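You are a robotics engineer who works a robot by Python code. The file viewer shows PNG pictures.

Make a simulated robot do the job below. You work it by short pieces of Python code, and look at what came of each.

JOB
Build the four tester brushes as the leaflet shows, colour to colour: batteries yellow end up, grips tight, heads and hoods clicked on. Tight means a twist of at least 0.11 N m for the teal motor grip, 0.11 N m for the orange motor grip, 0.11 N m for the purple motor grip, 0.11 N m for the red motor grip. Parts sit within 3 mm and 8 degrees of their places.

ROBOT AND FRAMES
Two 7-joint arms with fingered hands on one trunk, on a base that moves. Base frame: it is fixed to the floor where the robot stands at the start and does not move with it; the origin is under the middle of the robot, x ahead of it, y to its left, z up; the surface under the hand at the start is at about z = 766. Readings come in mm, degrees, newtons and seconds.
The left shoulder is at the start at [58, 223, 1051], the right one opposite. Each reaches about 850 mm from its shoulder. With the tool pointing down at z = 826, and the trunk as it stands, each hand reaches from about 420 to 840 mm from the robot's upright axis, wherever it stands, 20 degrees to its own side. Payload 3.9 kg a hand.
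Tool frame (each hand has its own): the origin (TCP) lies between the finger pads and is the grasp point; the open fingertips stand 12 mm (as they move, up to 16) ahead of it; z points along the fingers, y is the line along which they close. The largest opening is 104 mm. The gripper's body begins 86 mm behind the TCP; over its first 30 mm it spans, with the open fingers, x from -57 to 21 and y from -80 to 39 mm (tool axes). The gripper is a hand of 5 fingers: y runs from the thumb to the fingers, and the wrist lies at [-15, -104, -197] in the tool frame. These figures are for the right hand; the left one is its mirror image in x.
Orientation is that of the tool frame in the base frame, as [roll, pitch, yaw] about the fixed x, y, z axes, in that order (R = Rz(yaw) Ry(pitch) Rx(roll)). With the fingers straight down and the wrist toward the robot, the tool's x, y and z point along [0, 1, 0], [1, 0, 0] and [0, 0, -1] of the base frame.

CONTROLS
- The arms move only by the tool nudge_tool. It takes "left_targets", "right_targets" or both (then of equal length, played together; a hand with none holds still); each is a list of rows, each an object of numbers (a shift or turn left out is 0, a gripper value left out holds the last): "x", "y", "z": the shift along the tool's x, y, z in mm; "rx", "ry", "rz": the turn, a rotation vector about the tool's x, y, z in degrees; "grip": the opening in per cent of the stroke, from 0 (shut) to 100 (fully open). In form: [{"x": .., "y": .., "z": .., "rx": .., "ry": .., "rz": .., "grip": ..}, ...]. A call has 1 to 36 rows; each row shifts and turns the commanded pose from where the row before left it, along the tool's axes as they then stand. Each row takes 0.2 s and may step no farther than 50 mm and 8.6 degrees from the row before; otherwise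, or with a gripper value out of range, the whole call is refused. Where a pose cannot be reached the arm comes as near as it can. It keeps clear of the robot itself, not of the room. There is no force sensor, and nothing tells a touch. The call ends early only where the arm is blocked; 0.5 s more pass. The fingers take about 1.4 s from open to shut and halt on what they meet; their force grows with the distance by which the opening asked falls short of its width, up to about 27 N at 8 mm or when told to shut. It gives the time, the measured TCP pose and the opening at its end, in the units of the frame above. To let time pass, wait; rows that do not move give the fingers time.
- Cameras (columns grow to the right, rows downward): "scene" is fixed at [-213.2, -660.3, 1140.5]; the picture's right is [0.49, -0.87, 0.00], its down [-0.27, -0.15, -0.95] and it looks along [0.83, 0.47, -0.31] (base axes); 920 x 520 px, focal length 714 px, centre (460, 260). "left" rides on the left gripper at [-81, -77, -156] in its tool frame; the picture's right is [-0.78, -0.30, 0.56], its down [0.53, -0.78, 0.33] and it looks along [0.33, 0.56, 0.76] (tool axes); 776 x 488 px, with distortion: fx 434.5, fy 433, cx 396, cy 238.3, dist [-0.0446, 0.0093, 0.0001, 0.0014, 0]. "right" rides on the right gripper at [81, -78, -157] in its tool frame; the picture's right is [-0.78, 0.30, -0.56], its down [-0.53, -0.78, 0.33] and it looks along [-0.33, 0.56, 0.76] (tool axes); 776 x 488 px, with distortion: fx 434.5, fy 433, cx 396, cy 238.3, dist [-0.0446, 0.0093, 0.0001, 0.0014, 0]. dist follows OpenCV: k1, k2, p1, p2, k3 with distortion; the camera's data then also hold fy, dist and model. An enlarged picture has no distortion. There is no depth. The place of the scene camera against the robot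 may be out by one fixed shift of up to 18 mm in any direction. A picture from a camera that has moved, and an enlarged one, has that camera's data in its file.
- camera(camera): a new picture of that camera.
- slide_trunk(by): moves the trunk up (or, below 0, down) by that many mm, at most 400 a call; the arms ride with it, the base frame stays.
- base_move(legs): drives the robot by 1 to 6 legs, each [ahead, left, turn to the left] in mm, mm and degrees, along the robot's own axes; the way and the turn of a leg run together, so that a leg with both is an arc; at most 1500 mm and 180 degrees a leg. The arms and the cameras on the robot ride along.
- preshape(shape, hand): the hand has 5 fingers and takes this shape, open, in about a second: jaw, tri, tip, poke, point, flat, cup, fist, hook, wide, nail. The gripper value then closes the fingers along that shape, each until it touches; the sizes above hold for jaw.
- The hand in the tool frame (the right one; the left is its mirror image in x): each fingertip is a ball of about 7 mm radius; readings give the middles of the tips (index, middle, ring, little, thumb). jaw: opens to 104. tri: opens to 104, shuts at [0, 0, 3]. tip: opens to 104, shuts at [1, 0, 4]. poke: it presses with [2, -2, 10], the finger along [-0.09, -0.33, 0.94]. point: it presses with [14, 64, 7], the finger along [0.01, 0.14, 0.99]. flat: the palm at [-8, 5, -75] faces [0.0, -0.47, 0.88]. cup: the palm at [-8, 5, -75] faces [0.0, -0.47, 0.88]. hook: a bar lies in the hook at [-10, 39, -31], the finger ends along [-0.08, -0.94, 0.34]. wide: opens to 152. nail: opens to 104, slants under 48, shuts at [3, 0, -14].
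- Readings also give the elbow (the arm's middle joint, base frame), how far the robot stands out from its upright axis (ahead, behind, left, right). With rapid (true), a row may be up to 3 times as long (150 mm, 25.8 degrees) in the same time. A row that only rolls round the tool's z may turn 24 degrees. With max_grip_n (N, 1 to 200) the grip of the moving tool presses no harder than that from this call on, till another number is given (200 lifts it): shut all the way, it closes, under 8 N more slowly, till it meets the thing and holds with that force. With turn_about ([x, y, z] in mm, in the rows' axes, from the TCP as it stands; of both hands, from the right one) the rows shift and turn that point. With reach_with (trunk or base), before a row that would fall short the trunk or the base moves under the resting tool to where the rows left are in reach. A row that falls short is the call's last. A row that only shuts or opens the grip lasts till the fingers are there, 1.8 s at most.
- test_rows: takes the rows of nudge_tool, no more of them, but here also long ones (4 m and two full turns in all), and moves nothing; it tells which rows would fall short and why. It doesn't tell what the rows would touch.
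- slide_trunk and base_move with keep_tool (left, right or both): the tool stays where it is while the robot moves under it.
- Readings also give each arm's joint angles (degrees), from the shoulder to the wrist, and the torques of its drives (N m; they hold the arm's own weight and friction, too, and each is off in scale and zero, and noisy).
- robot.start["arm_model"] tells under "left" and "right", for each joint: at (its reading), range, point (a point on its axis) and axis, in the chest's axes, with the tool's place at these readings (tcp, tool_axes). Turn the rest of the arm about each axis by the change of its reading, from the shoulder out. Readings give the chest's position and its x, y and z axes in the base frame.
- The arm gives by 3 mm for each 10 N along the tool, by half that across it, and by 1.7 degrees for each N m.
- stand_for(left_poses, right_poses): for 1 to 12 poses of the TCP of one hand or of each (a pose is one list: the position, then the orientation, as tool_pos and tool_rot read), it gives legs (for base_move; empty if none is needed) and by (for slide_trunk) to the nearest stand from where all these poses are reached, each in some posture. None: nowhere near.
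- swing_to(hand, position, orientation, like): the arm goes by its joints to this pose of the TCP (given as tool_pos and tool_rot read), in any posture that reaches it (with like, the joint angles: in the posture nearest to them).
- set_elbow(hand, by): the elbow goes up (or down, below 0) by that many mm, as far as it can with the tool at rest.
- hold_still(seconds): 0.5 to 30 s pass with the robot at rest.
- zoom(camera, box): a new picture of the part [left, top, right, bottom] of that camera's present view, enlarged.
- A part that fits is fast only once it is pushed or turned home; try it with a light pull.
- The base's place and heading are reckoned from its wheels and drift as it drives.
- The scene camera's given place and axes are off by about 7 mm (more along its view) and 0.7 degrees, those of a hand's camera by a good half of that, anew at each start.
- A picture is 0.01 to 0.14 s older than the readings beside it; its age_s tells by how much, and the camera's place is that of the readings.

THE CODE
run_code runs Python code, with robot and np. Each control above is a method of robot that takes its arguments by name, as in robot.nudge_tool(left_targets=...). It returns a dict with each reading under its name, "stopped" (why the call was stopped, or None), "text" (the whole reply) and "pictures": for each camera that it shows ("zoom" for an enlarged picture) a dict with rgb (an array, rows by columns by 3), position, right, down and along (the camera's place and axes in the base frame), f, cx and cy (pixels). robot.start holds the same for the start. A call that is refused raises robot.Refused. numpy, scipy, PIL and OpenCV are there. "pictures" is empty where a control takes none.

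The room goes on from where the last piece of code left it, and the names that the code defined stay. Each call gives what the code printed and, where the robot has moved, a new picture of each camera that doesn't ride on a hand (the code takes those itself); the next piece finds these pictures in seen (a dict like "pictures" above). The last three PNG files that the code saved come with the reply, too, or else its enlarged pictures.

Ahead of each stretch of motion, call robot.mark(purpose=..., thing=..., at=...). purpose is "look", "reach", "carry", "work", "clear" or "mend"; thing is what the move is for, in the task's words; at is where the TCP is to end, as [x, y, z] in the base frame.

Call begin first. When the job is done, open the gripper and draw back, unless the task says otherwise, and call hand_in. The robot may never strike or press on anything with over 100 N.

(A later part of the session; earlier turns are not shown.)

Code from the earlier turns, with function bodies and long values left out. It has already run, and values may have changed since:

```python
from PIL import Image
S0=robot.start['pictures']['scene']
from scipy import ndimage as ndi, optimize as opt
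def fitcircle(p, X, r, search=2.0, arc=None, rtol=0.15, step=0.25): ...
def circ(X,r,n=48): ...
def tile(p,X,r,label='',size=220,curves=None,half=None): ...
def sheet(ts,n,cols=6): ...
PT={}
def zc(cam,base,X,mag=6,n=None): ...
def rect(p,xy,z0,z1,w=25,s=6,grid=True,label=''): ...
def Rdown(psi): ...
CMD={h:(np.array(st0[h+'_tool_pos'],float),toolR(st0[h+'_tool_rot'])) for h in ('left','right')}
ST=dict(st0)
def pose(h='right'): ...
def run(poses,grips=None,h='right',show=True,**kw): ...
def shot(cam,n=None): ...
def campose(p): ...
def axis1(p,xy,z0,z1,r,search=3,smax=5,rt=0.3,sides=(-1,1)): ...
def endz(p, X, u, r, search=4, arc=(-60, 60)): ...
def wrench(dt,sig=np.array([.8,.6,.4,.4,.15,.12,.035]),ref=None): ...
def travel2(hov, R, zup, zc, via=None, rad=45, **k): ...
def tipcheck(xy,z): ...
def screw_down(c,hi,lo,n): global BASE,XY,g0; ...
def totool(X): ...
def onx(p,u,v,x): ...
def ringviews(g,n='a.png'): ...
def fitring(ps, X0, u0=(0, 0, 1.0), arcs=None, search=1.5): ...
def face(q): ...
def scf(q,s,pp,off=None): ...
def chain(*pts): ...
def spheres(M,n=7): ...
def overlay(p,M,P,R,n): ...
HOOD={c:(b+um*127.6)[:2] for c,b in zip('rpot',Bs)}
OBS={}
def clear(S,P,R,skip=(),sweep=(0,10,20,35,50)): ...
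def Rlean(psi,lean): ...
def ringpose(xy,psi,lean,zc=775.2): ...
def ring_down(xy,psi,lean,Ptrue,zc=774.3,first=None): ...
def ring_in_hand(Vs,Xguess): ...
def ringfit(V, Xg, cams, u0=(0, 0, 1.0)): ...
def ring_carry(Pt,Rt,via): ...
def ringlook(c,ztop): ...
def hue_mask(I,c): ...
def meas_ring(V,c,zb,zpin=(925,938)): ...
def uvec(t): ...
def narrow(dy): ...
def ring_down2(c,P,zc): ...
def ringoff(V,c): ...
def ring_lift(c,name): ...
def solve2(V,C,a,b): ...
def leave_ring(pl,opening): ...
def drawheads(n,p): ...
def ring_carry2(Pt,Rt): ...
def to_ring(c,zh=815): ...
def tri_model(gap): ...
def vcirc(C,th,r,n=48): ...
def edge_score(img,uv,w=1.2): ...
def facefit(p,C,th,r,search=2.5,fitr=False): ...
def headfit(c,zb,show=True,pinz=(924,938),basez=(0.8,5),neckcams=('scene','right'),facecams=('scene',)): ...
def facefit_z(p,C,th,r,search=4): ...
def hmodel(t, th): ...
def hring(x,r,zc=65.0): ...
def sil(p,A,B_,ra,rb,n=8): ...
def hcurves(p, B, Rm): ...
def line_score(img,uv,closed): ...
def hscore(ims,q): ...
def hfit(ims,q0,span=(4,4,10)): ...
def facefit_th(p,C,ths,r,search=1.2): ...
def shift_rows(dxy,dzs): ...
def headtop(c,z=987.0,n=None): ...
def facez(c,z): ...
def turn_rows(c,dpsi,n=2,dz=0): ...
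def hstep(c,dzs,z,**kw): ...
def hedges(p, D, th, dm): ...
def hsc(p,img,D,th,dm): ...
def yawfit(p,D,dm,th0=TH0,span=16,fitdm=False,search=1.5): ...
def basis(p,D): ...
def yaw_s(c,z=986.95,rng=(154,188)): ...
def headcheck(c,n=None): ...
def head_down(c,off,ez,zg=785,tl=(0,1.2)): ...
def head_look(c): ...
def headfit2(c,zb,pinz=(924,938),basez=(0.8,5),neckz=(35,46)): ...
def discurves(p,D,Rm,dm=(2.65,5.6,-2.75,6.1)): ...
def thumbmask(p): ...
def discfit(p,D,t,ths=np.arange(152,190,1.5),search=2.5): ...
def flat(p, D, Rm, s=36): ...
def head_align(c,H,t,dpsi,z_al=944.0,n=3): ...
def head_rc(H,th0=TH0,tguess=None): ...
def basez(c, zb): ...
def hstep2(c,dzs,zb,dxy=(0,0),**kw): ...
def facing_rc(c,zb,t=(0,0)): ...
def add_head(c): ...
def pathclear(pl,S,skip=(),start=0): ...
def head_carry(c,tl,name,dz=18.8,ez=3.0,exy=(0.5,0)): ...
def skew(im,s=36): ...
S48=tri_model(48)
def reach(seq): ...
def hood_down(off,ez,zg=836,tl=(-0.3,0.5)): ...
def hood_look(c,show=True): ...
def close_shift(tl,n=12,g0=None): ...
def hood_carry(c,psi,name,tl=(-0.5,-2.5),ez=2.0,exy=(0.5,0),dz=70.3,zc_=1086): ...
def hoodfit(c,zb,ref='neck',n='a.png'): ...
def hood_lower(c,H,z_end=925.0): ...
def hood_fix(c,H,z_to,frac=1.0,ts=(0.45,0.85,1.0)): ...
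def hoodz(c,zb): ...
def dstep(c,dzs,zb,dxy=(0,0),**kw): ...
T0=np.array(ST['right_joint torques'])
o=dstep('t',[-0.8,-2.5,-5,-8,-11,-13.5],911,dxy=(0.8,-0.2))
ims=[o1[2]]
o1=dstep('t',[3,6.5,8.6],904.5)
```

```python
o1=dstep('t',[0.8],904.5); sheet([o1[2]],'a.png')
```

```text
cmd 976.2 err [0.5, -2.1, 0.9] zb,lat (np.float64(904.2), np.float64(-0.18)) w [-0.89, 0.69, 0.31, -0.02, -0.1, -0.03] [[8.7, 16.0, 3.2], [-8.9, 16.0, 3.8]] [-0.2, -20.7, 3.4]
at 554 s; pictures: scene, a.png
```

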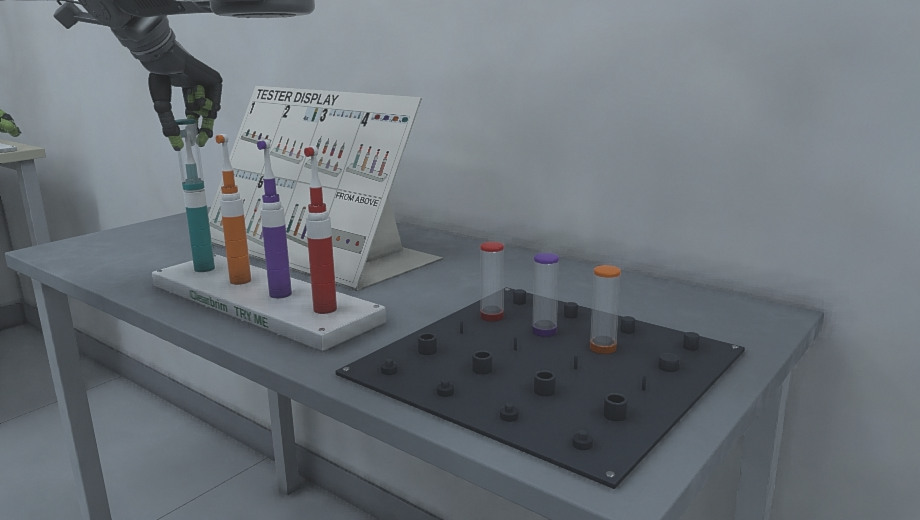

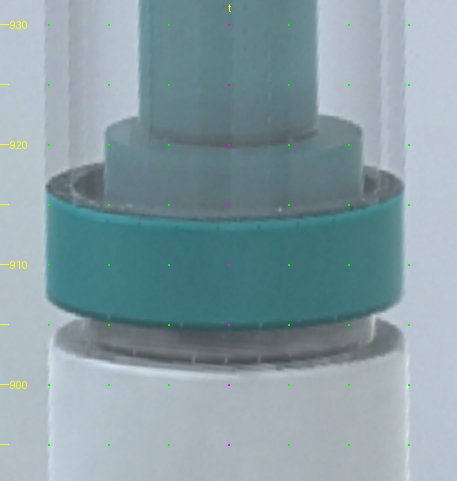

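```python
def hoodz(c,zb):
    # height of the mouth from the band's top edge (8.3 mm above it), which the shoulder cannot mimic
    C=PT['cup_'+c][:2]; p=zc('scene',S0,np.r_[C,zb+4]); fr=axis1(p,C,886,899,14.85,search=2,smax=0,rt=.2)
    I,a,z,e=rect(p,C,895,935,w=2,s=10,grid=False); m=ndi.gaussian_filter1d(I.mean(1),1.2,axis=0); sat=(m.max(1)-m.min(1))/m.max(1)
    thr=(np.percentile(sat,92)+0.08)/2+0.06; low=np.where(sat>thr)[0].max(); d=np.linalg.norm(C-p['position'][:2]); k=(p['position'][2]-z[low])/d
    ze=z[low]+14.9*k
    fb=axis1(p,C,ze+2,ze+6,14.9,search=3,smax=0,rt=.1)
    return round(float(ze),2),round(float(fb['q'][0]-fr['q'][0]),2),rect(p,C,892,932,w=19,s=12,label=c)
print(hoodz('t',907)[:2])
robot.mark(purpose='mend',thing='teal hood',at=[504,181,973])
o1=dstep('t',[2.5,6,7.5,7.5,6,3.5,1.5],909); sheet([o1[2]],'a.png')
```

```text
(907.74, -0.15)
cmd 977.7 err [-1.6, -2.6, 0.9] zb,lat (908.72, -0.33) w [-1.31, -0.39, 1.04, -0.03, -0.04, 0.03] [[8.7, 16.0, 3.2], [-8.9, 16.0, 3.8]] [0.2, -19.8, 3.0]
at 557 s; pictures: scene, a.png
```

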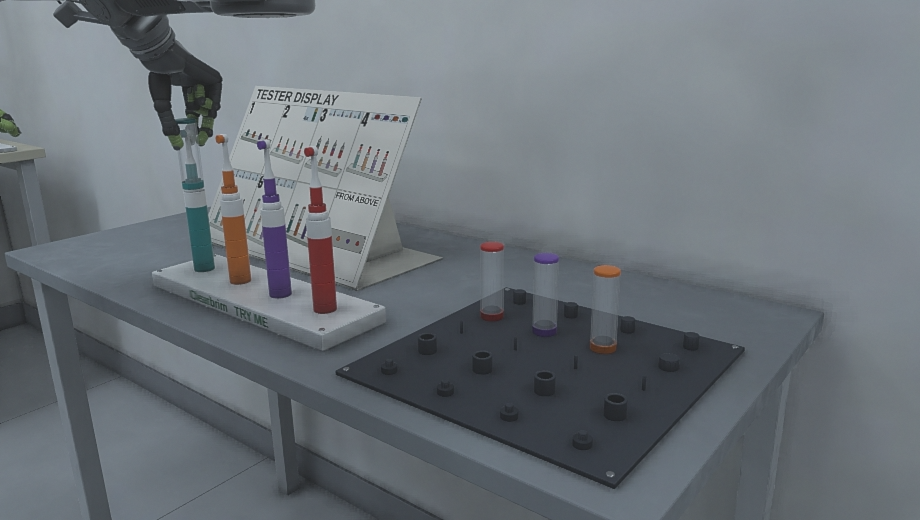

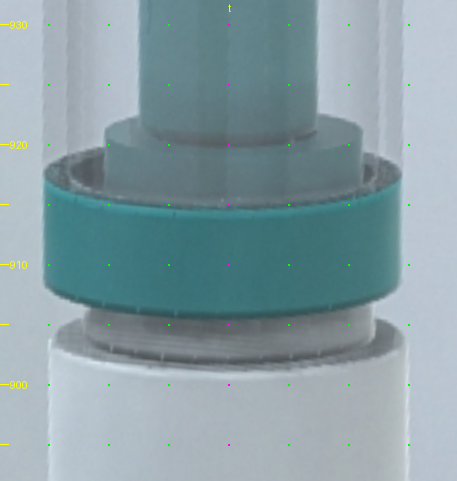

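```python
robot.mark(purpose='work',thing='teal hood',at=[504,181,973])
o1=dstep('t',[-1.5,-4,-7,-9.5,-11],904.5,dxy=(0.8,0.3)); sheet([o1[2]],'a.png')
```

```text
cmd 966.7 err [0.9, -2.8, 6.3] zb,lat (904.58, 0.12) w [1.02, 2.19, -8.77, -0.09, -0.1, -0.0] [[9.0, 14.7, 3.8], [-9.0, 15.8, 2.7]] [0.9, -21.3, 2.7]
at 558 s; pictures: scene, a.png
```

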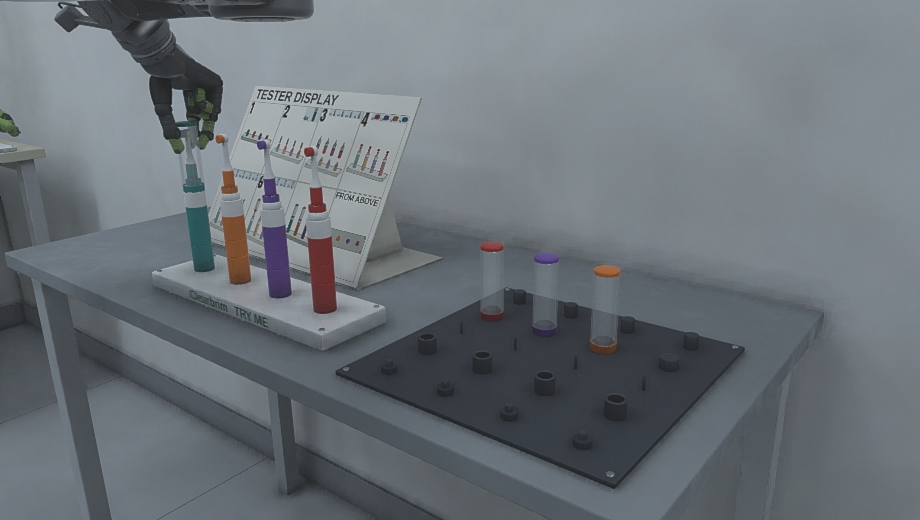

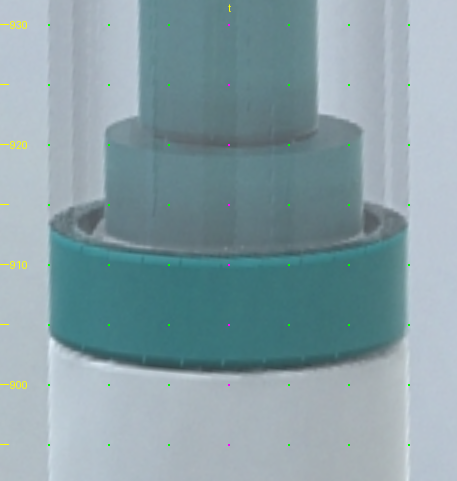

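```python
o1=dstep('t',[3,6.3,8.1],904.5); sheet([o1[2]],'a.png')
```

```text
cmd 974.8 err [0.4, -2.0, -1.0] zb,lat (904.68, 0.12) w [0.58, 1.14, 5.6, -0.02, -0.04, 0.04] [[9.0, 14.7, 3.8], [-9.1, 16.2, 3.9]] [0.9, -21.3, 2.7]
at 559 s; pictures: scene, a.png
```

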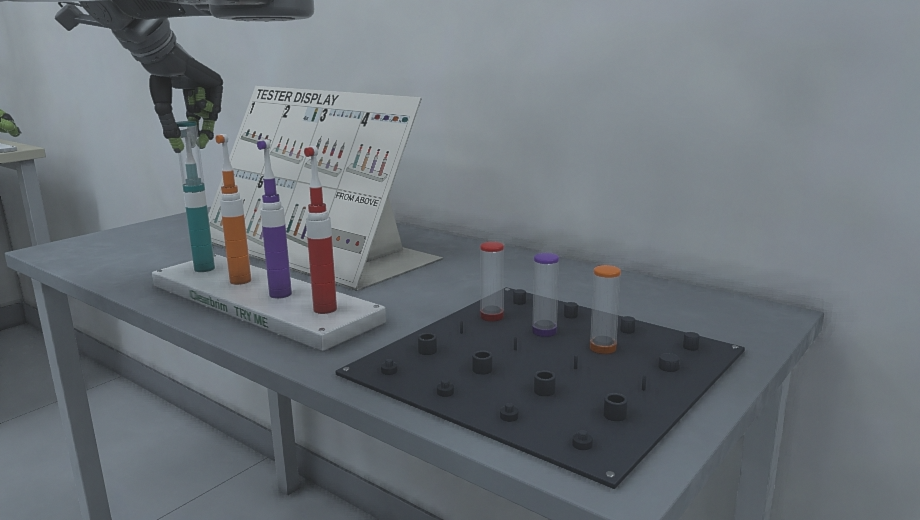

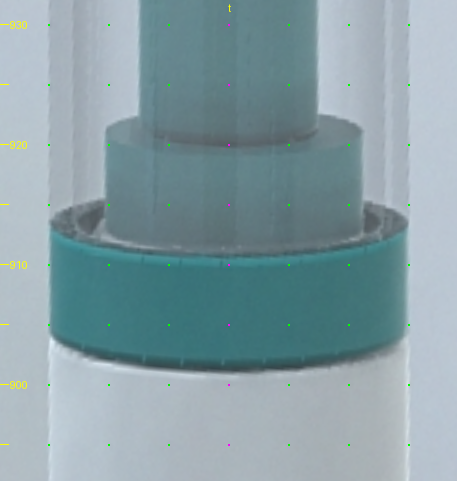

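```python
def add_hood(c):
    C=PT['cup_'+c][:2]; OBS['brush_'+c]=[(C,15,1002.5)]
def leave_hood(pl,opening=48):
    P0,R0c=CMD['right']; pre=[(P0+[0,0,dz],R0c) for dz in (-1.2,-1.5,-1.45,-1.4)]
    return run(pre+pl,{1:opening})
def to_hood(c,psi,name,via=None):
    R=Rdown(psi); hov=np.r_[HOOD[c]+[1.5,0.5],884]
    pl=travel2(hov,R,1022,960,via=via); c_=pathclear(pl,S48,start=0); print(len(pl),c_,pathclear(pl,S48,start=3)); assert c_[0]>4
    robot.mark(purpose='reach',thing=name,at=[float(HOOD[c][0]),float(HOOD[c][1]),836])
    r=leave_hood(pl)
    Rb=shot('right'); zp=zc('right',Rb,np.r_[HOOD[c],858],mag=3.5); C1,rf,s=fitcircle(zp,np.r_[HOOD[c],859],15.0,search=4,arc=(-80,80),rtol=0); Pc,Rc=campose(zp)
    off=(C1-Pc)[:2]; print('offset',off.round(2),'tcp',Pc.round(1)); return off,tile(zp,C1,15,size=481,curves=[circ(C1,15)])
add_hood('t')
off,t_=to_hood('o',-15,'orange hood',via=(490,-130,1036))
o=hoodz('t',904.5); print(o[:2])
im=Image.new('RGB',(940,481)); im.paste(t_,(0,0)); im.paste(o[2],(482,0)); im.save('a.png')
```

```text
19 (4.8, 'brush_t', [505.0, 182.0, 978.0]) (14.0, 'hood_o', [548.0, -424.0, 884.0])
t 565.5 right [ 548.7 -427.5  885.9] [-179.8, 0.1, 74.8] err [ 0.5 -3.6  1.9] [-0.04, 0.22, -0.2] open 49.6 stop None
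offset [-0.5  1.6] tcp [ 546.8 -426.8  885.7]
(904.58, -0.07)
at 566 s; pictures: scene, a.png
```

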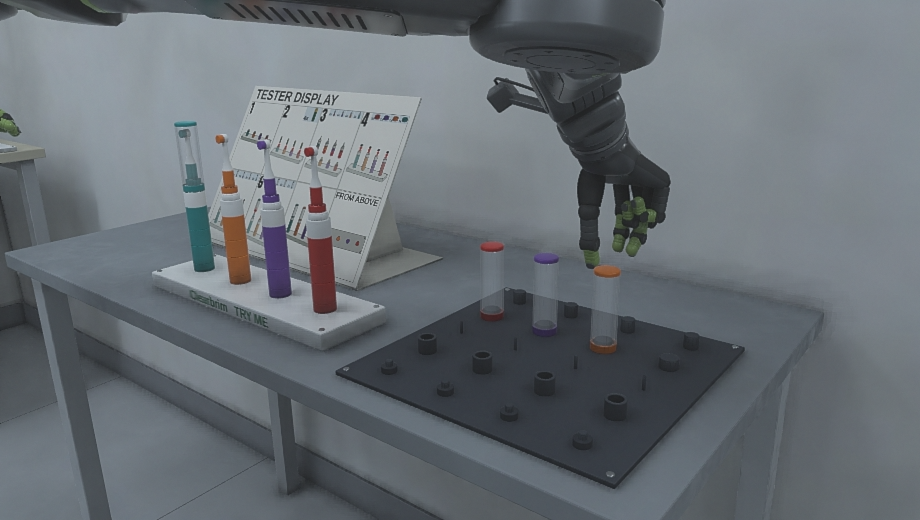

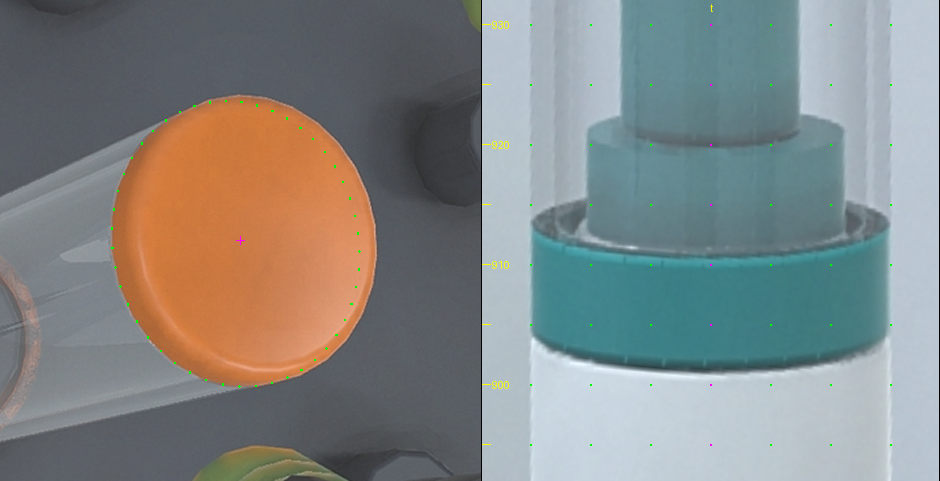

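```python
r=hood_down(off,2.3,tl=(0.2,-1.8))
t1,t2,Pc=hood_look('o')
```

```text
t 566.9 right [ 549.5 -424.7  837.1] [-179.8, 0.1, 74.8] err [ 0.  -1.7  3.4] [-0.04, 0.22, -0.2] open 49.6 stop None
cap in tool [-1.9 -2.9] foot in tool [-1.9 -2.7] tcp z 836.5 [[9.1, 32.1, 3.7], [-9.3, 32.1, 3.9], [-25.4, -7.5, -56.1], [-36.1, -8.3, -61.4], [0.0, -32.8, 2.9]]
at 567 s; pictures: scene, a.png
```

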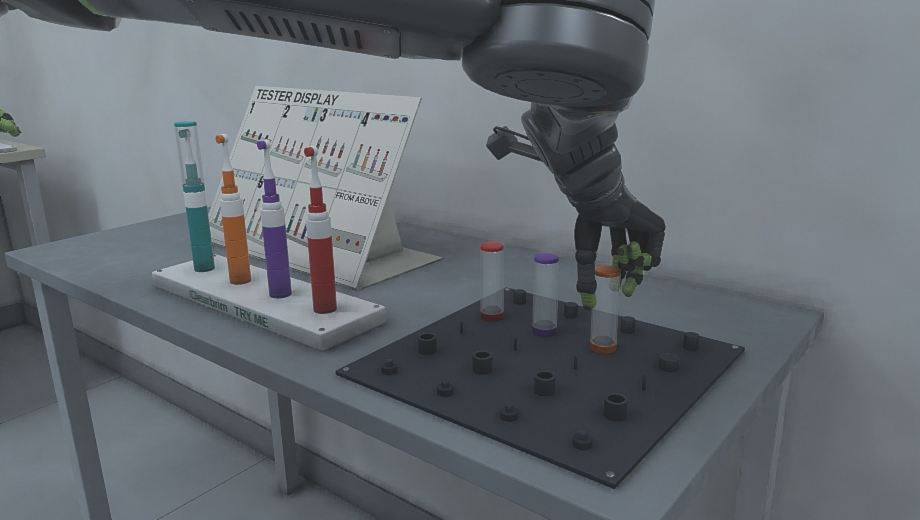

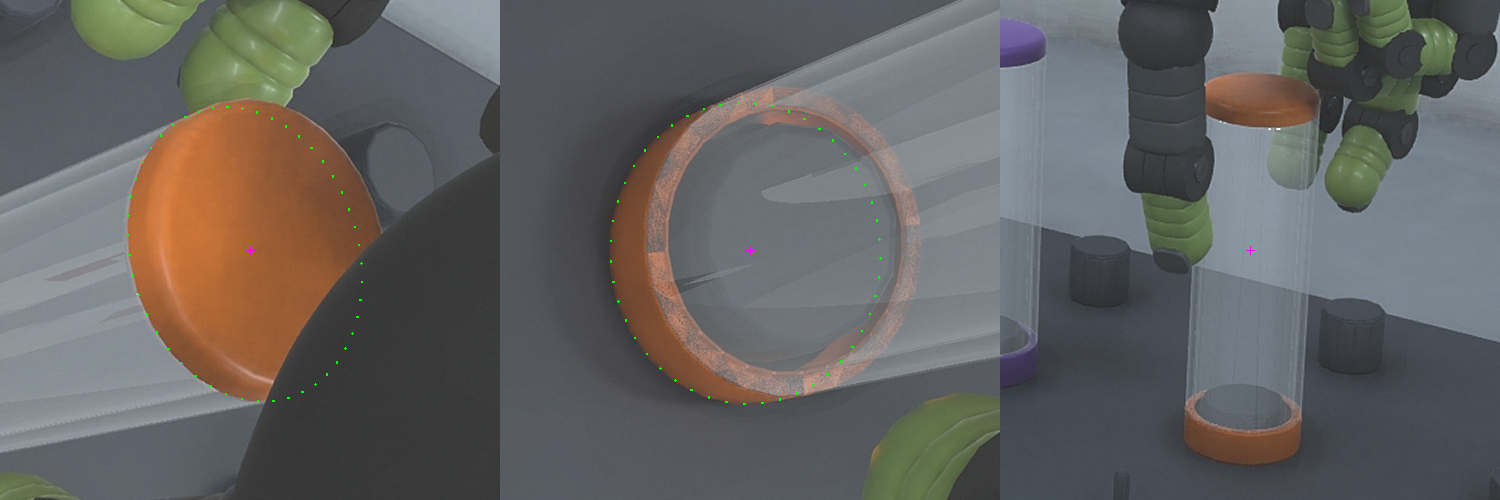

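```python
r=close_shift((-1.9,-0.7),14,43)
t1,t2,Pc=hood_look('o')
assert 18<ST['right_opening']<28 and abs(t1[0])<2.5
r=hood_carry('o',0,'orange hood',tl=(0.5,-2.0),ez=1.2,exy=(1.5,-0.3))
H=hoodfit('o',999.5,n='b.png')
```

```text
t 568.6 right [ 548.1 -426.   836.4] [-179.8, 0.1, 74.8] err [-0.2 -1.4  2.7] [-0.04, 0.22, -0.2] open 23.6 stop None
cap in tool [ 0.5 -2.1] foot in tool [ 0.3 -2.6] tcp z 835.5 [[7.1, 17.6, 4.3], [-9.7, 16.7, 3.6], [-24.8, -7.6, -56.4], [-36.1, -8.3, -61.4], [0.6, -22.5, 2.7]]
20 (4.6, 'brush_o', [487.0, 92.0, 1069.0])
t 573.8 right [ 487.3   89.6 1071. ] [179.9, 0.0, 89.7] err [ 0.7 -1.9  1.9] [-0.0, -0.1, -0.3] open 22.4 stop None
scene ref [-0.03, 0.0, 3.35] band [-3.98, 0.0, 14.85] zb 1001.1 tube [1.02, 1.85, 15.05] tilt from band 1.96
left ref [-1.1, 0.0, 3.35] band [0.6, 0.0, 14.9] zb 997.7 tube [0.38, 0.65, 15.0] tilt from band 0.72
mouth offset [-3.68, 2.03] tilt [0.71, -1.96] zb 1001.1
at 574 s; pictures: scene, a.png, b.png
```

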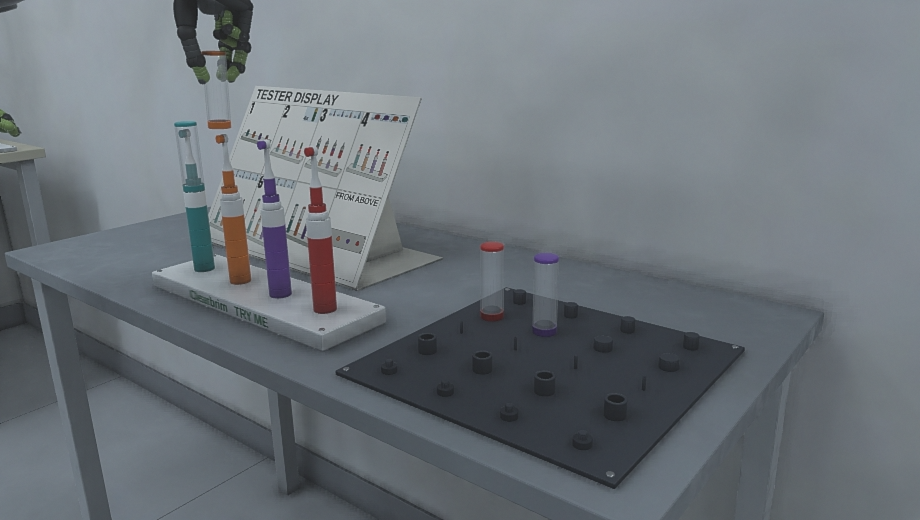

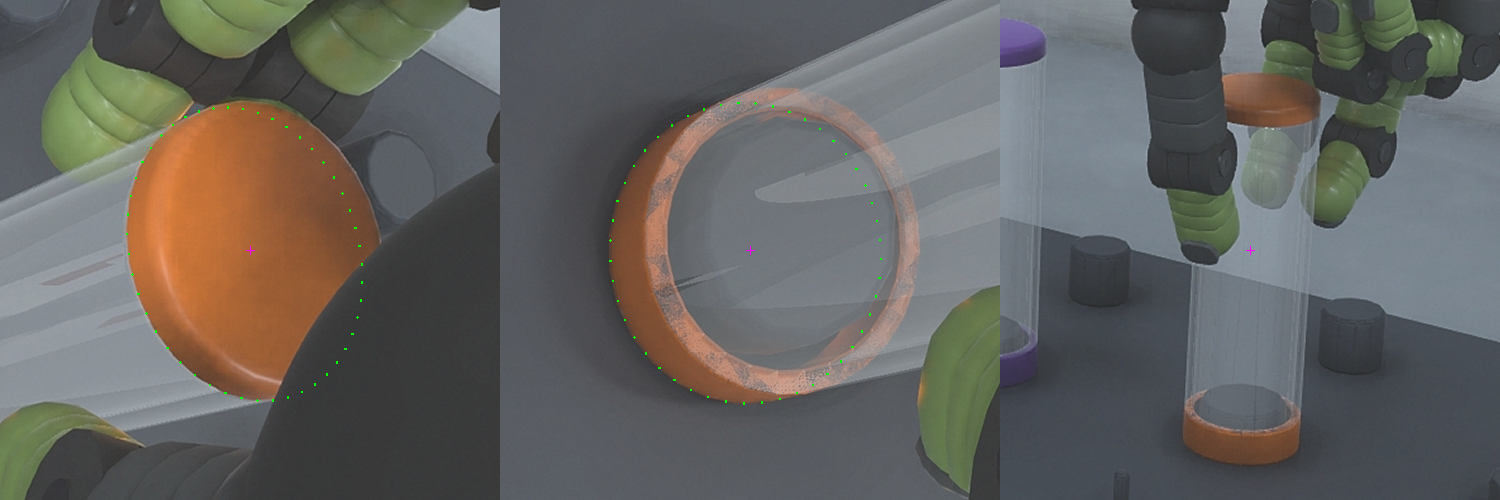

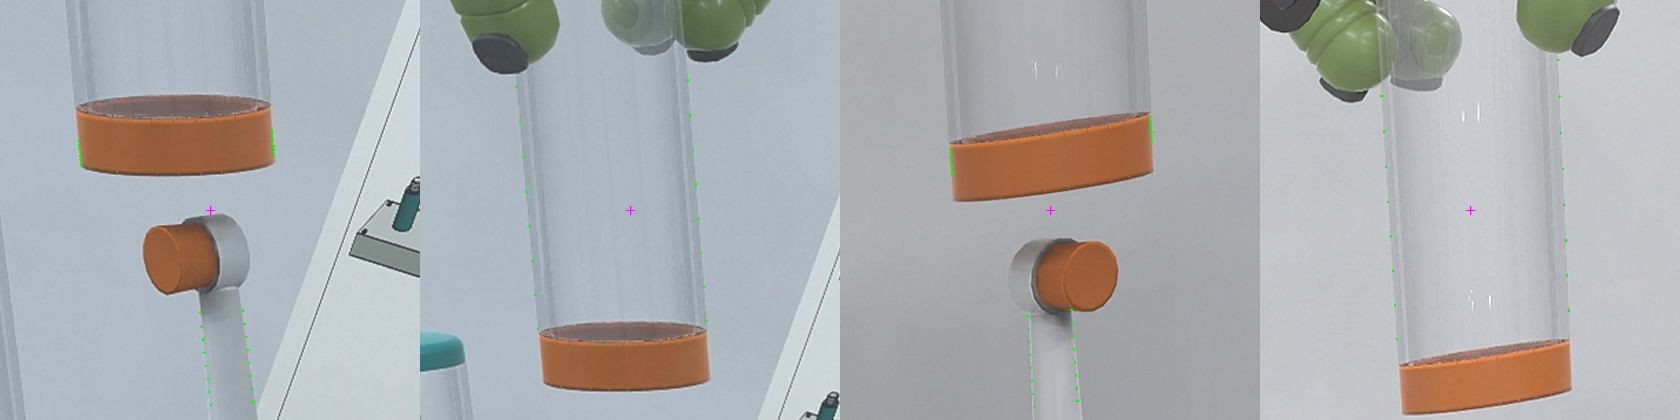

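```python
H2=dict(H); H2['t']=H['t']*0.85
r=hood_lower('o',H2,z_end=925)
H=hoodfit('o',925,ref='body')
```

```text
t 576.6 right [490.8  89.3 994.2] [179.3, 1.7, 89.6] err [ 1.6 -2.2  1.2] [-0.03, -0.1, -0.39] open 22.2 stop None
scene ref [-0.03, 0.0, 14.9] band [1.68, 0.0, 14.95] zb 924.3 tube [-0.52, -1.05, 15.05] tilt from band -1.0
left ref [-1.05, 0.0, 14.8] band [0.82, 0.0, 14.8] zb 921.5 tube [-0.6, -1.3, 14.9] tilt from band -1.15
mouth offset [-0.24, -2.88] tilt [0.24, 1.81] zb 924.3
at 577 s; pictures: scene, a.png
```

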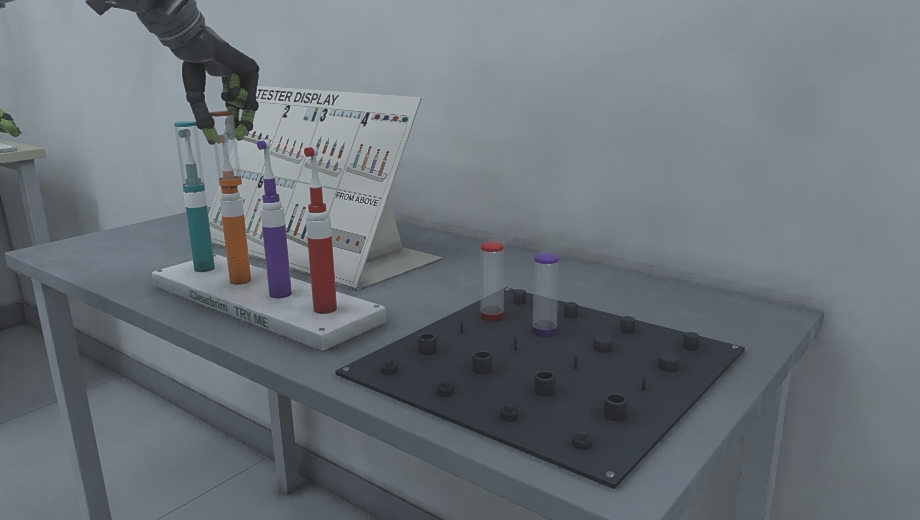

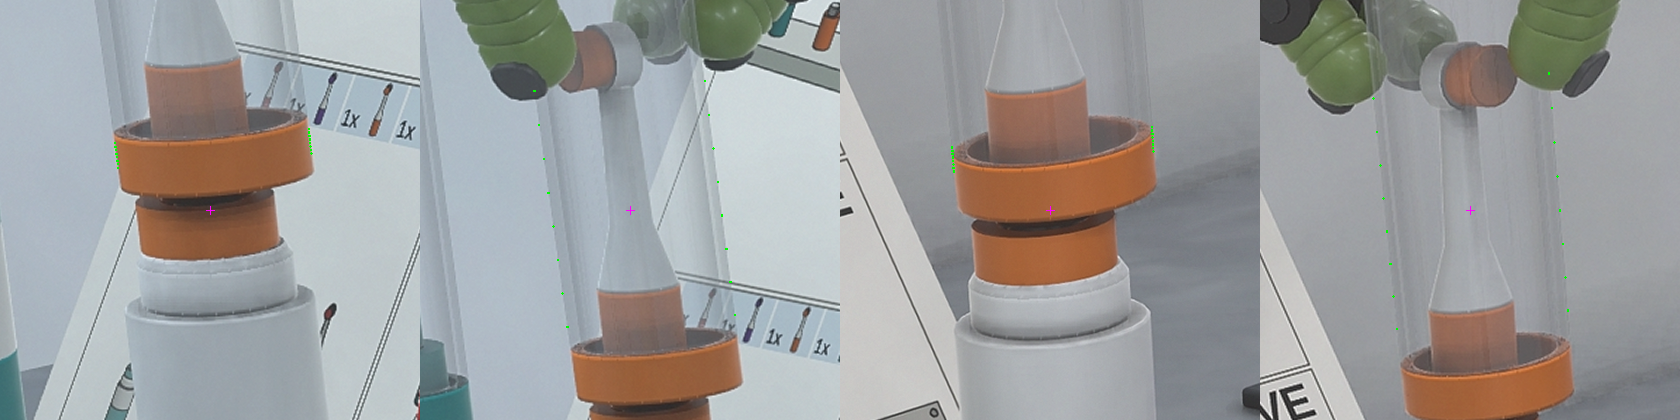

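```python
r=run(hood_fix('o',H,922.5,0.9))
H=hoodfit('o',922.5,ref='body')
```

```text
t 577.5 right [491.3  91.3 992.4] [179.0, 0.1, 89.8] err [ 2.1 -1.2  1.1] [-0.06, -0.18, -0.19] open 22.3 stop None
scene ref [-0.03, 0.0, 14.9] band [-0.65, 0.0, 14.85] zb 923.4 tube [-0.0, 0.0, 15.0] tilt from band -0.0
left ref [-1.1, 0.0, 14.85] band [-2.7, 0.0, 14.8] zb 919.6 tube [0.52, 1.05, 14.95] tilt from band 1.0
mouth offset [0.76, 1.75] tilt [-0.72, -0.78] zb 923.4
at 578 s; pictures: scene, a.png
```

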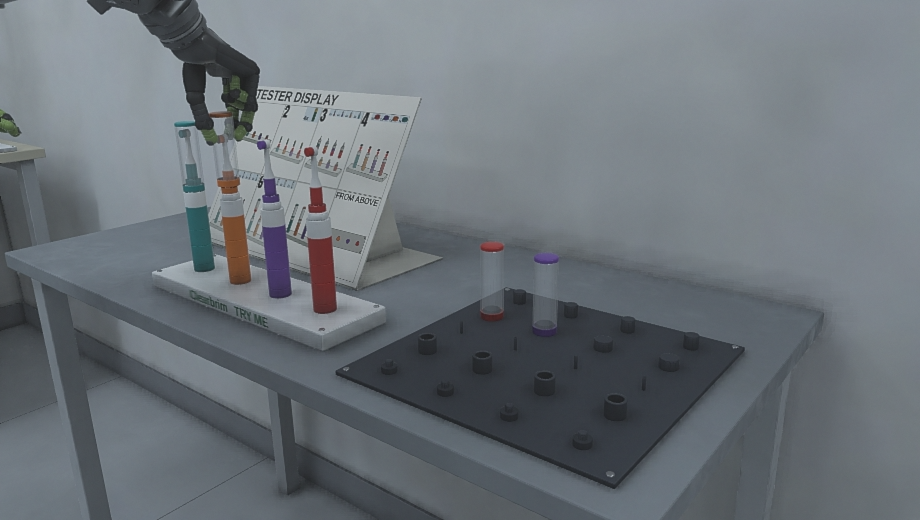

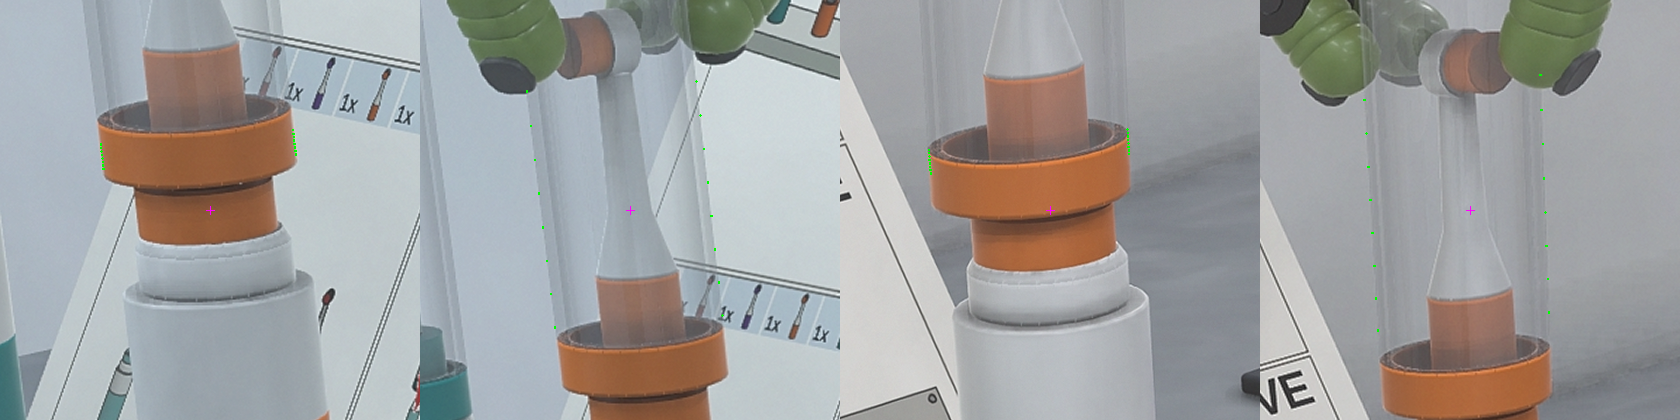

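```python
H=hoodfit('o',923.3,ref='body')
```

```text
scene ref [-0.03, 0.0, 14.9] band [-0.65, 0.0, 14.85] zb 923.4 tube [-0.0, 0.0, 15.0] tilt from band -0.0
left ref [-1.1, 0.0, 14.85] band [-2.7, 0.0, 14.8] zb 919.8 tube [0.55, 1.0, 14.95] tilt from band 1.05
mouth offset [0.76, 1.74] tilt [-0.69, -0.75] zb 923.4
at 578 s; pictures: a.png
```

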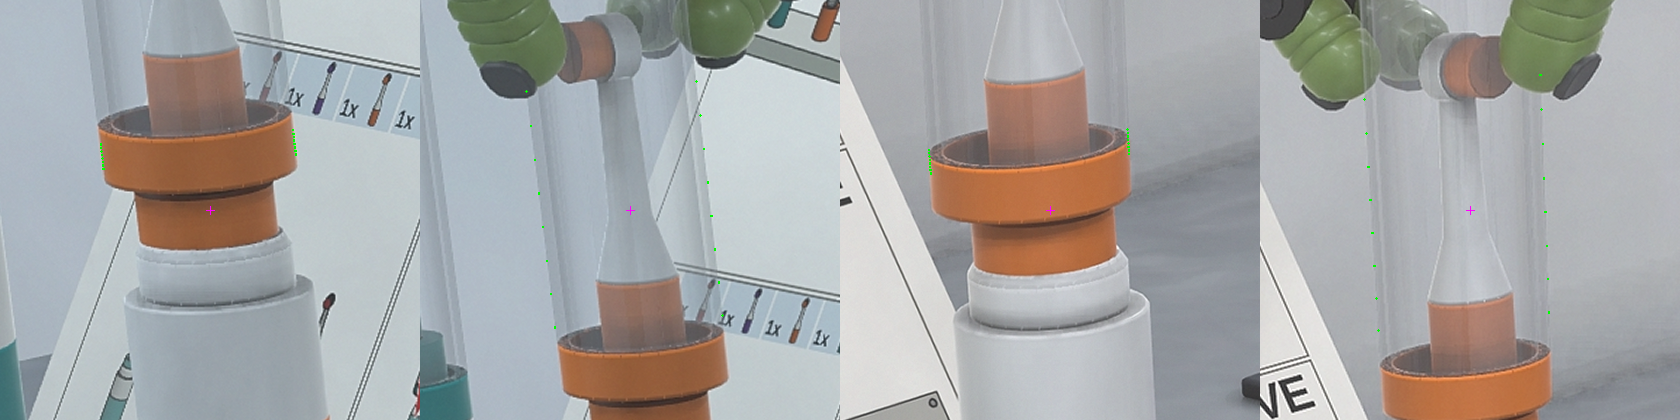

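```python
T0=np.array(ST['right_joint torques']); print(CMD['right'][0])
robot.mark(purpose='work',thing='orange hood',at=[489,91,975])
o=dstep('o',[-0.6,-2,-4,-6],917.5,dxy=(-0.6,-0.8))
H=hoodfit('o',o[0],ref='body')
```

```text
[489.2  92.5 991.3]
cmd 985.3 err [-0.6, -1.8, 0.6] zb,lat (914.37, -1.67) w [0.11, -0.15, -0.22, 0.01, -0.01, 0.0] [[8.9, 14.9, 2.6], [-8.7, 16.1, 3.9]] [0.9, -21.5, 3.3]
scene ref [-0.03, 0.0, 14.9] band [-1.8, 0.0, 14.8] zb 917.07 tube [-0.0, 0.0, 15.0] tilt from band -0.0
left ref [-1.1, 0.0, 14.85] band [-2.17, 0.0, 14.8] zb 912.97 tube [0.48, 1.15, 15.0] tilt from band 0.91
mouth offset [-0.31, 2.28] tilt [-0.79, -0.86] zb 917.1
at 579 s; pictures: scene, a.png
```

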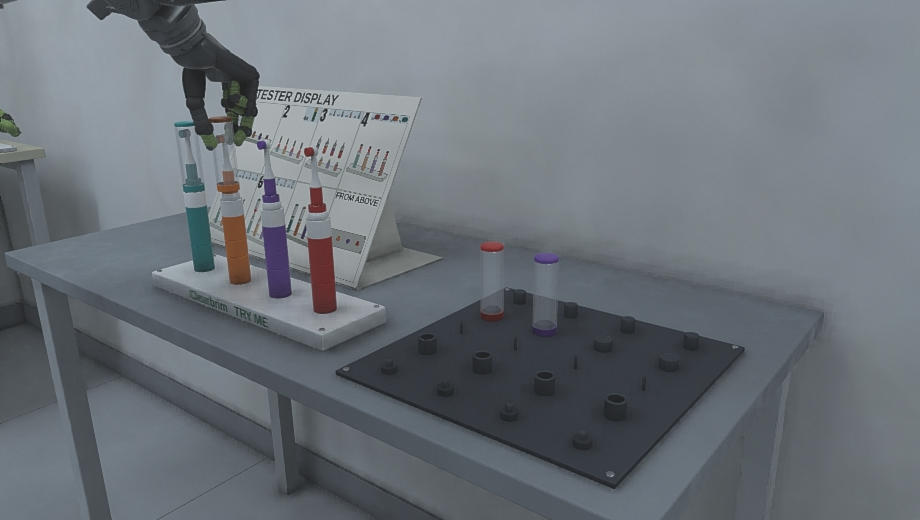

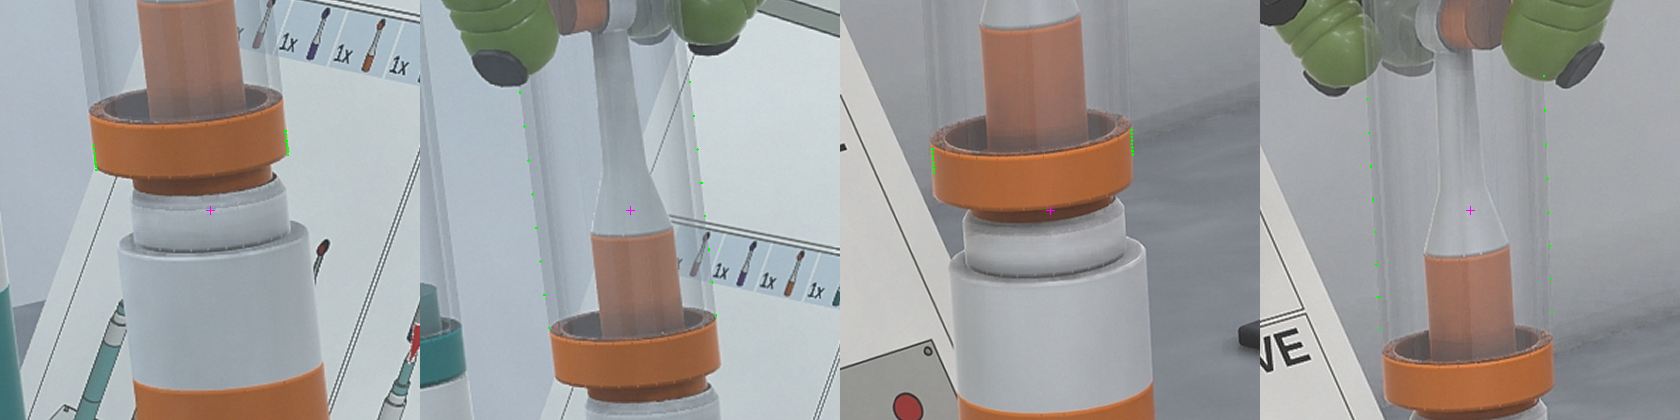

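```python
H2=dict(H); H2['d']=H['d']*np.array([1,0.85])
pl=hood_fix('o',H2,914.3,0.4); P1,R1=pl[-1]
r=run(pl+[(P1+[0,0,dz],R1) for dz in (-1.5,-3.3,-5)])
print(wrench(np.array(ST['right_joint torques'])-T0)[0].round(2),CMD['right'][0])
H=hoodfit('o',909.5,ref='body')
```

```text
t 580.2 right [489.   88.1 979.5] [179.5, 0.6, 89.7] err [-0.3 -2.   2. ] [-0.22, -0.0, -0.29] open 21.2 stop None
[-0.5 -0.1  0.6  0.  -0.   0. ] [489.3  90.1 977.5]
scene ref [-0.03, 0.0, 14.9] band [0.6, 0.0, 14.9] zb 909.1 tube [-0.0, 0.0, 15.0] tilt from band -0.0
left ref [-1.18, 0.0, 14.8] band [-1.15, 0.0, 14.9] zb 906.1 tube [0.62, 1.25, 14.95] tilt from band 1.19
mouth offset [0.43, -0.45] tilt [-0.86, -0.93] zb 909.1
at 580 s; pictures: scene, a.png
```

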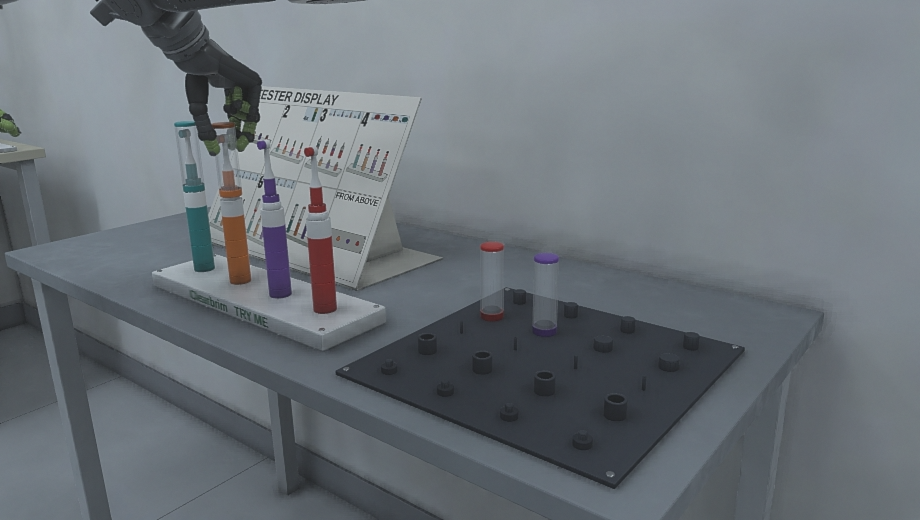

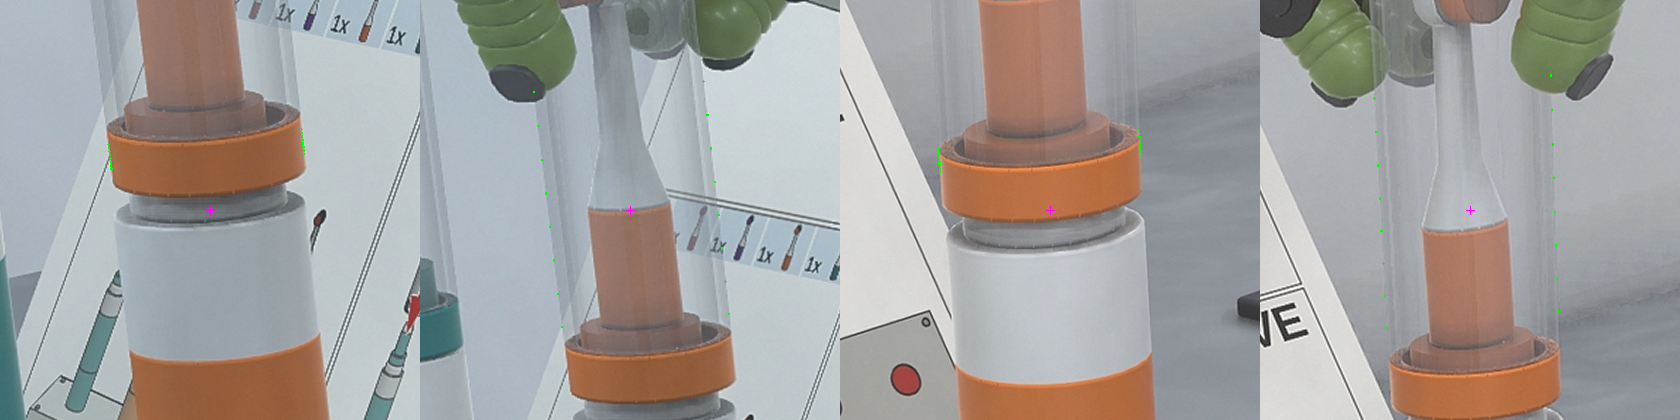

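```python
def hoodz(c,zb):
    C=PT['cup_'+c][:2]; p=zc('scene',S0,np.r_[C,zb+4]); fr=axis1(p,C,886,899,14.85,search=2,smax=0,rt=.2)
    I,a,z,e=rect(p,C,895,935,w=2,s=10,grid=False); m=ndi.gaussian_filter1d(I.mean(1),1.2,axis=0); sat=(m.max(1)-m.min(1))/m.max(1)
    thr=(np.percentile(sat,92)+0.08)/2+0.06; low=np.where(sat>thr)[0].max(); d=np.linalg.norm(C-p['position'][:2]); k=(p['position'][2]-z[low])/d
    ze=z[low]+14.9*k
    fb=axis1(p,C,ze+2,ze+6,14.9,search=3,smax=0,rt=.1)
    return round(float(ze),2),round(float(fb['q'][0]-fr['q'][0]),2),rect(p,C,892,932,w=19,s=12,label=c)
o1=dstep('o',[-1.5,-4,-7,-9.5,-10.8],904.5,dxy=(0.8,0.9)); sheet([o1[2]],'a.png')
```

```text
cmd 966.7 err [0.5, -0.3, 7.3] zb,lat (904.52, -0.07) w [0.11, -0.47, -7.54, 0.01, -0.02, -0.0] [[9.1, 16.5, 4.2], [-9.3, 16.9, 3.0]] [0.4, -21.0, 3.2]
at 581 s; pictures: scene, a.png
```

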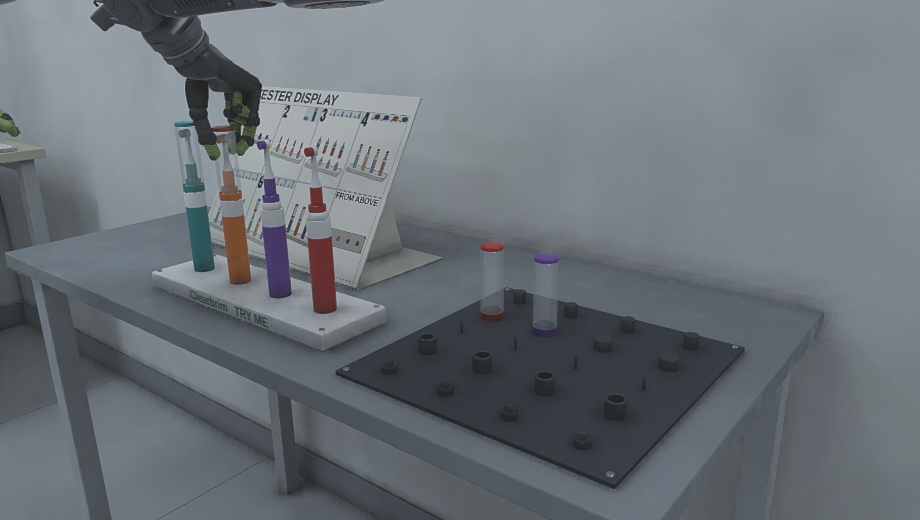

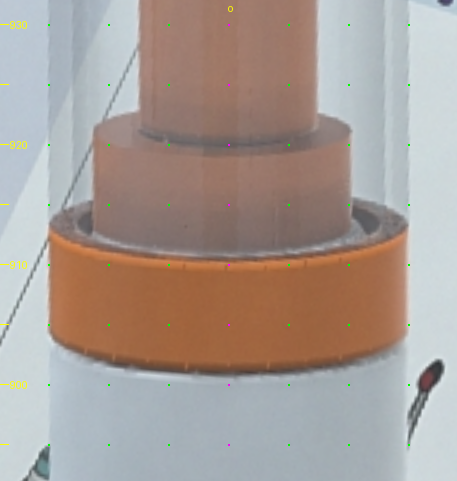

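```python
o1=dstep('o',[3,6.3,7.9],904.5); sheet([o1[2]],'a.png')
```

```text
cmd 974.6 err [-1.5, -0.1, 1.4] zb,lat (904.52, 0.0) w [-1.39, -2.07, 4.44, -0.03, 0.01, -0.03] [[8.8, 17.2, 3.9], [-9.5, 16.3, 4.0]] [1.3, -20.4, 3.4]
at 582 s; pictures: scene, a.png
```

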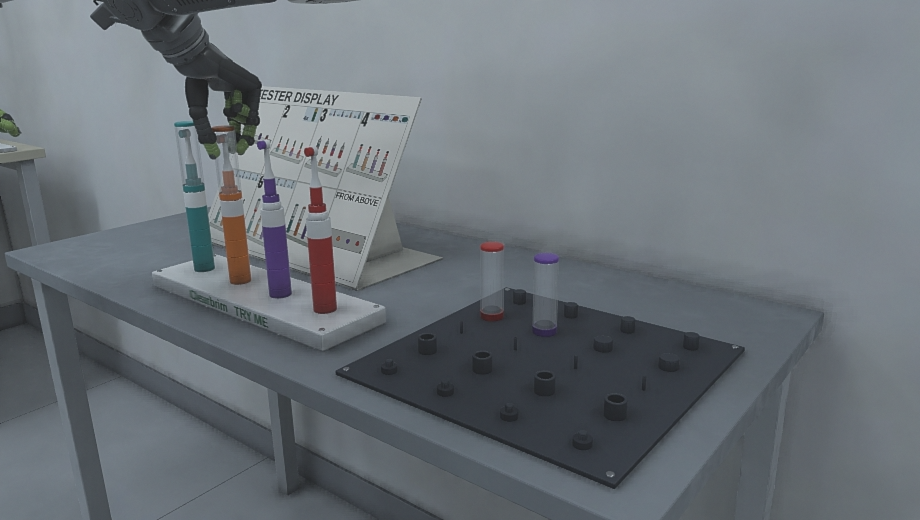

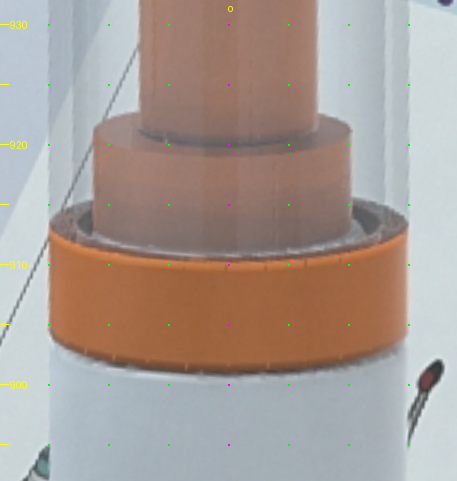

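```python
add_hood('o')
off,t_=to_hood('p',-10,'purple hood',via=(490,-140,1036))
o=hoodz('o',904.5); print(o[:2])
im=Image.new('RGB',(940,481)); im.paste(t_,(0,0)); im.paste(o[2],(482,0)); im.save('a.png')
```

```text
16 (5.5, 'brush_o', [490.0, 91.0, 977.0]) (14.0, 'hood_p', [561.0, -345.0, 884.0])
t 588.5 right [ 559.2 -346.   887.3] [180.0, 0.3, 79.8] err [-2.2 -1.1  3.3] [-0.3, 0.05, -0.2] open 50.2 stop None
offset [ 1.3 -0.1] tcp [ 560.1 -345.8  886.1]
(904.52, -0.08)
at 589 s; pictures: scene, a.png
```

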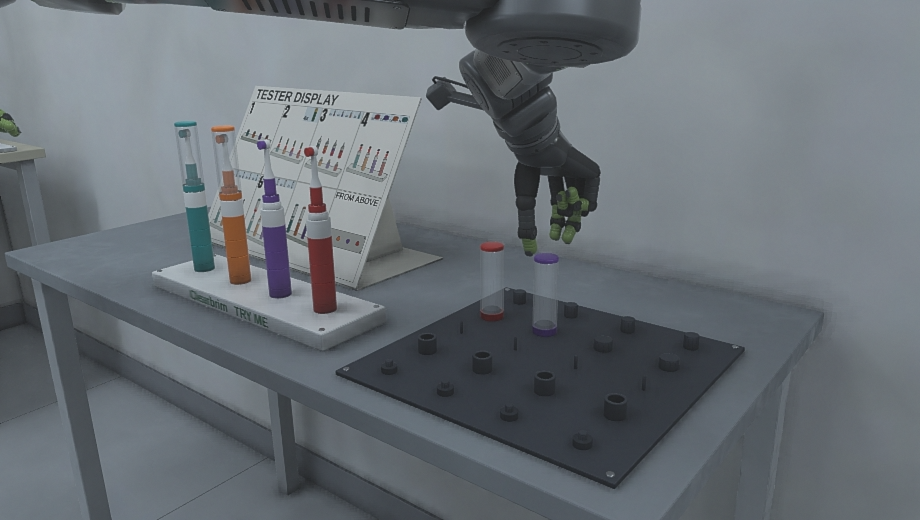

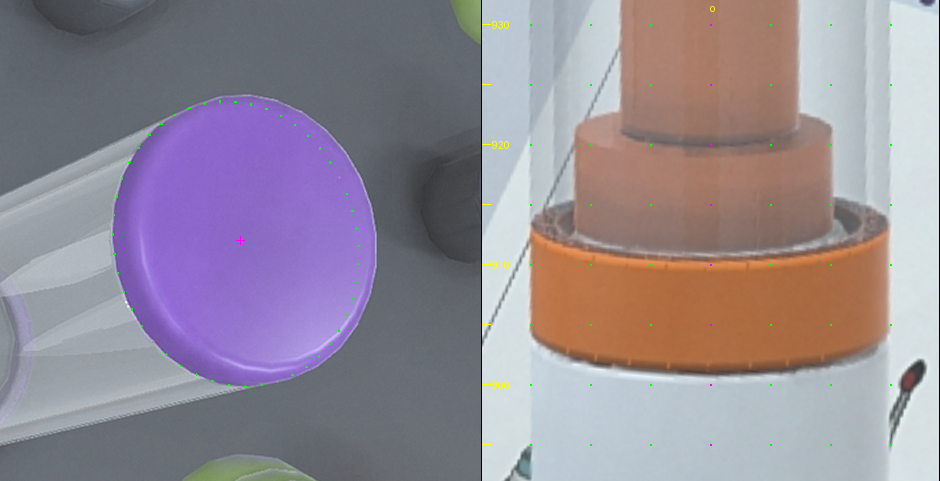

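```python
r=hood_down(off,3.0,tl=(1.3,-1.3))
t1,t2,Pc=hood_look('p')
```

```text
t 590.0 right [ 562.9 -349.1  835.8] [180.0, 0.4, 79.8] err [-0.8 -2.6  2.8] [-0.39, 0.07, -0.2] open 50.2 stop None
cap in tool [ 1.7 -3.2] foot in tool [-1.3 -0.7] tcp z 835.6 [[8.3, 32.6, 4.6], [-9.7, 31.4, 3.8], [-25.5, -7.2, -54.8], [-37.5, -7.8, -61.8], [-1.2, -33.3, 3.0]]
at 590 s; pictures: scene, a.png
```

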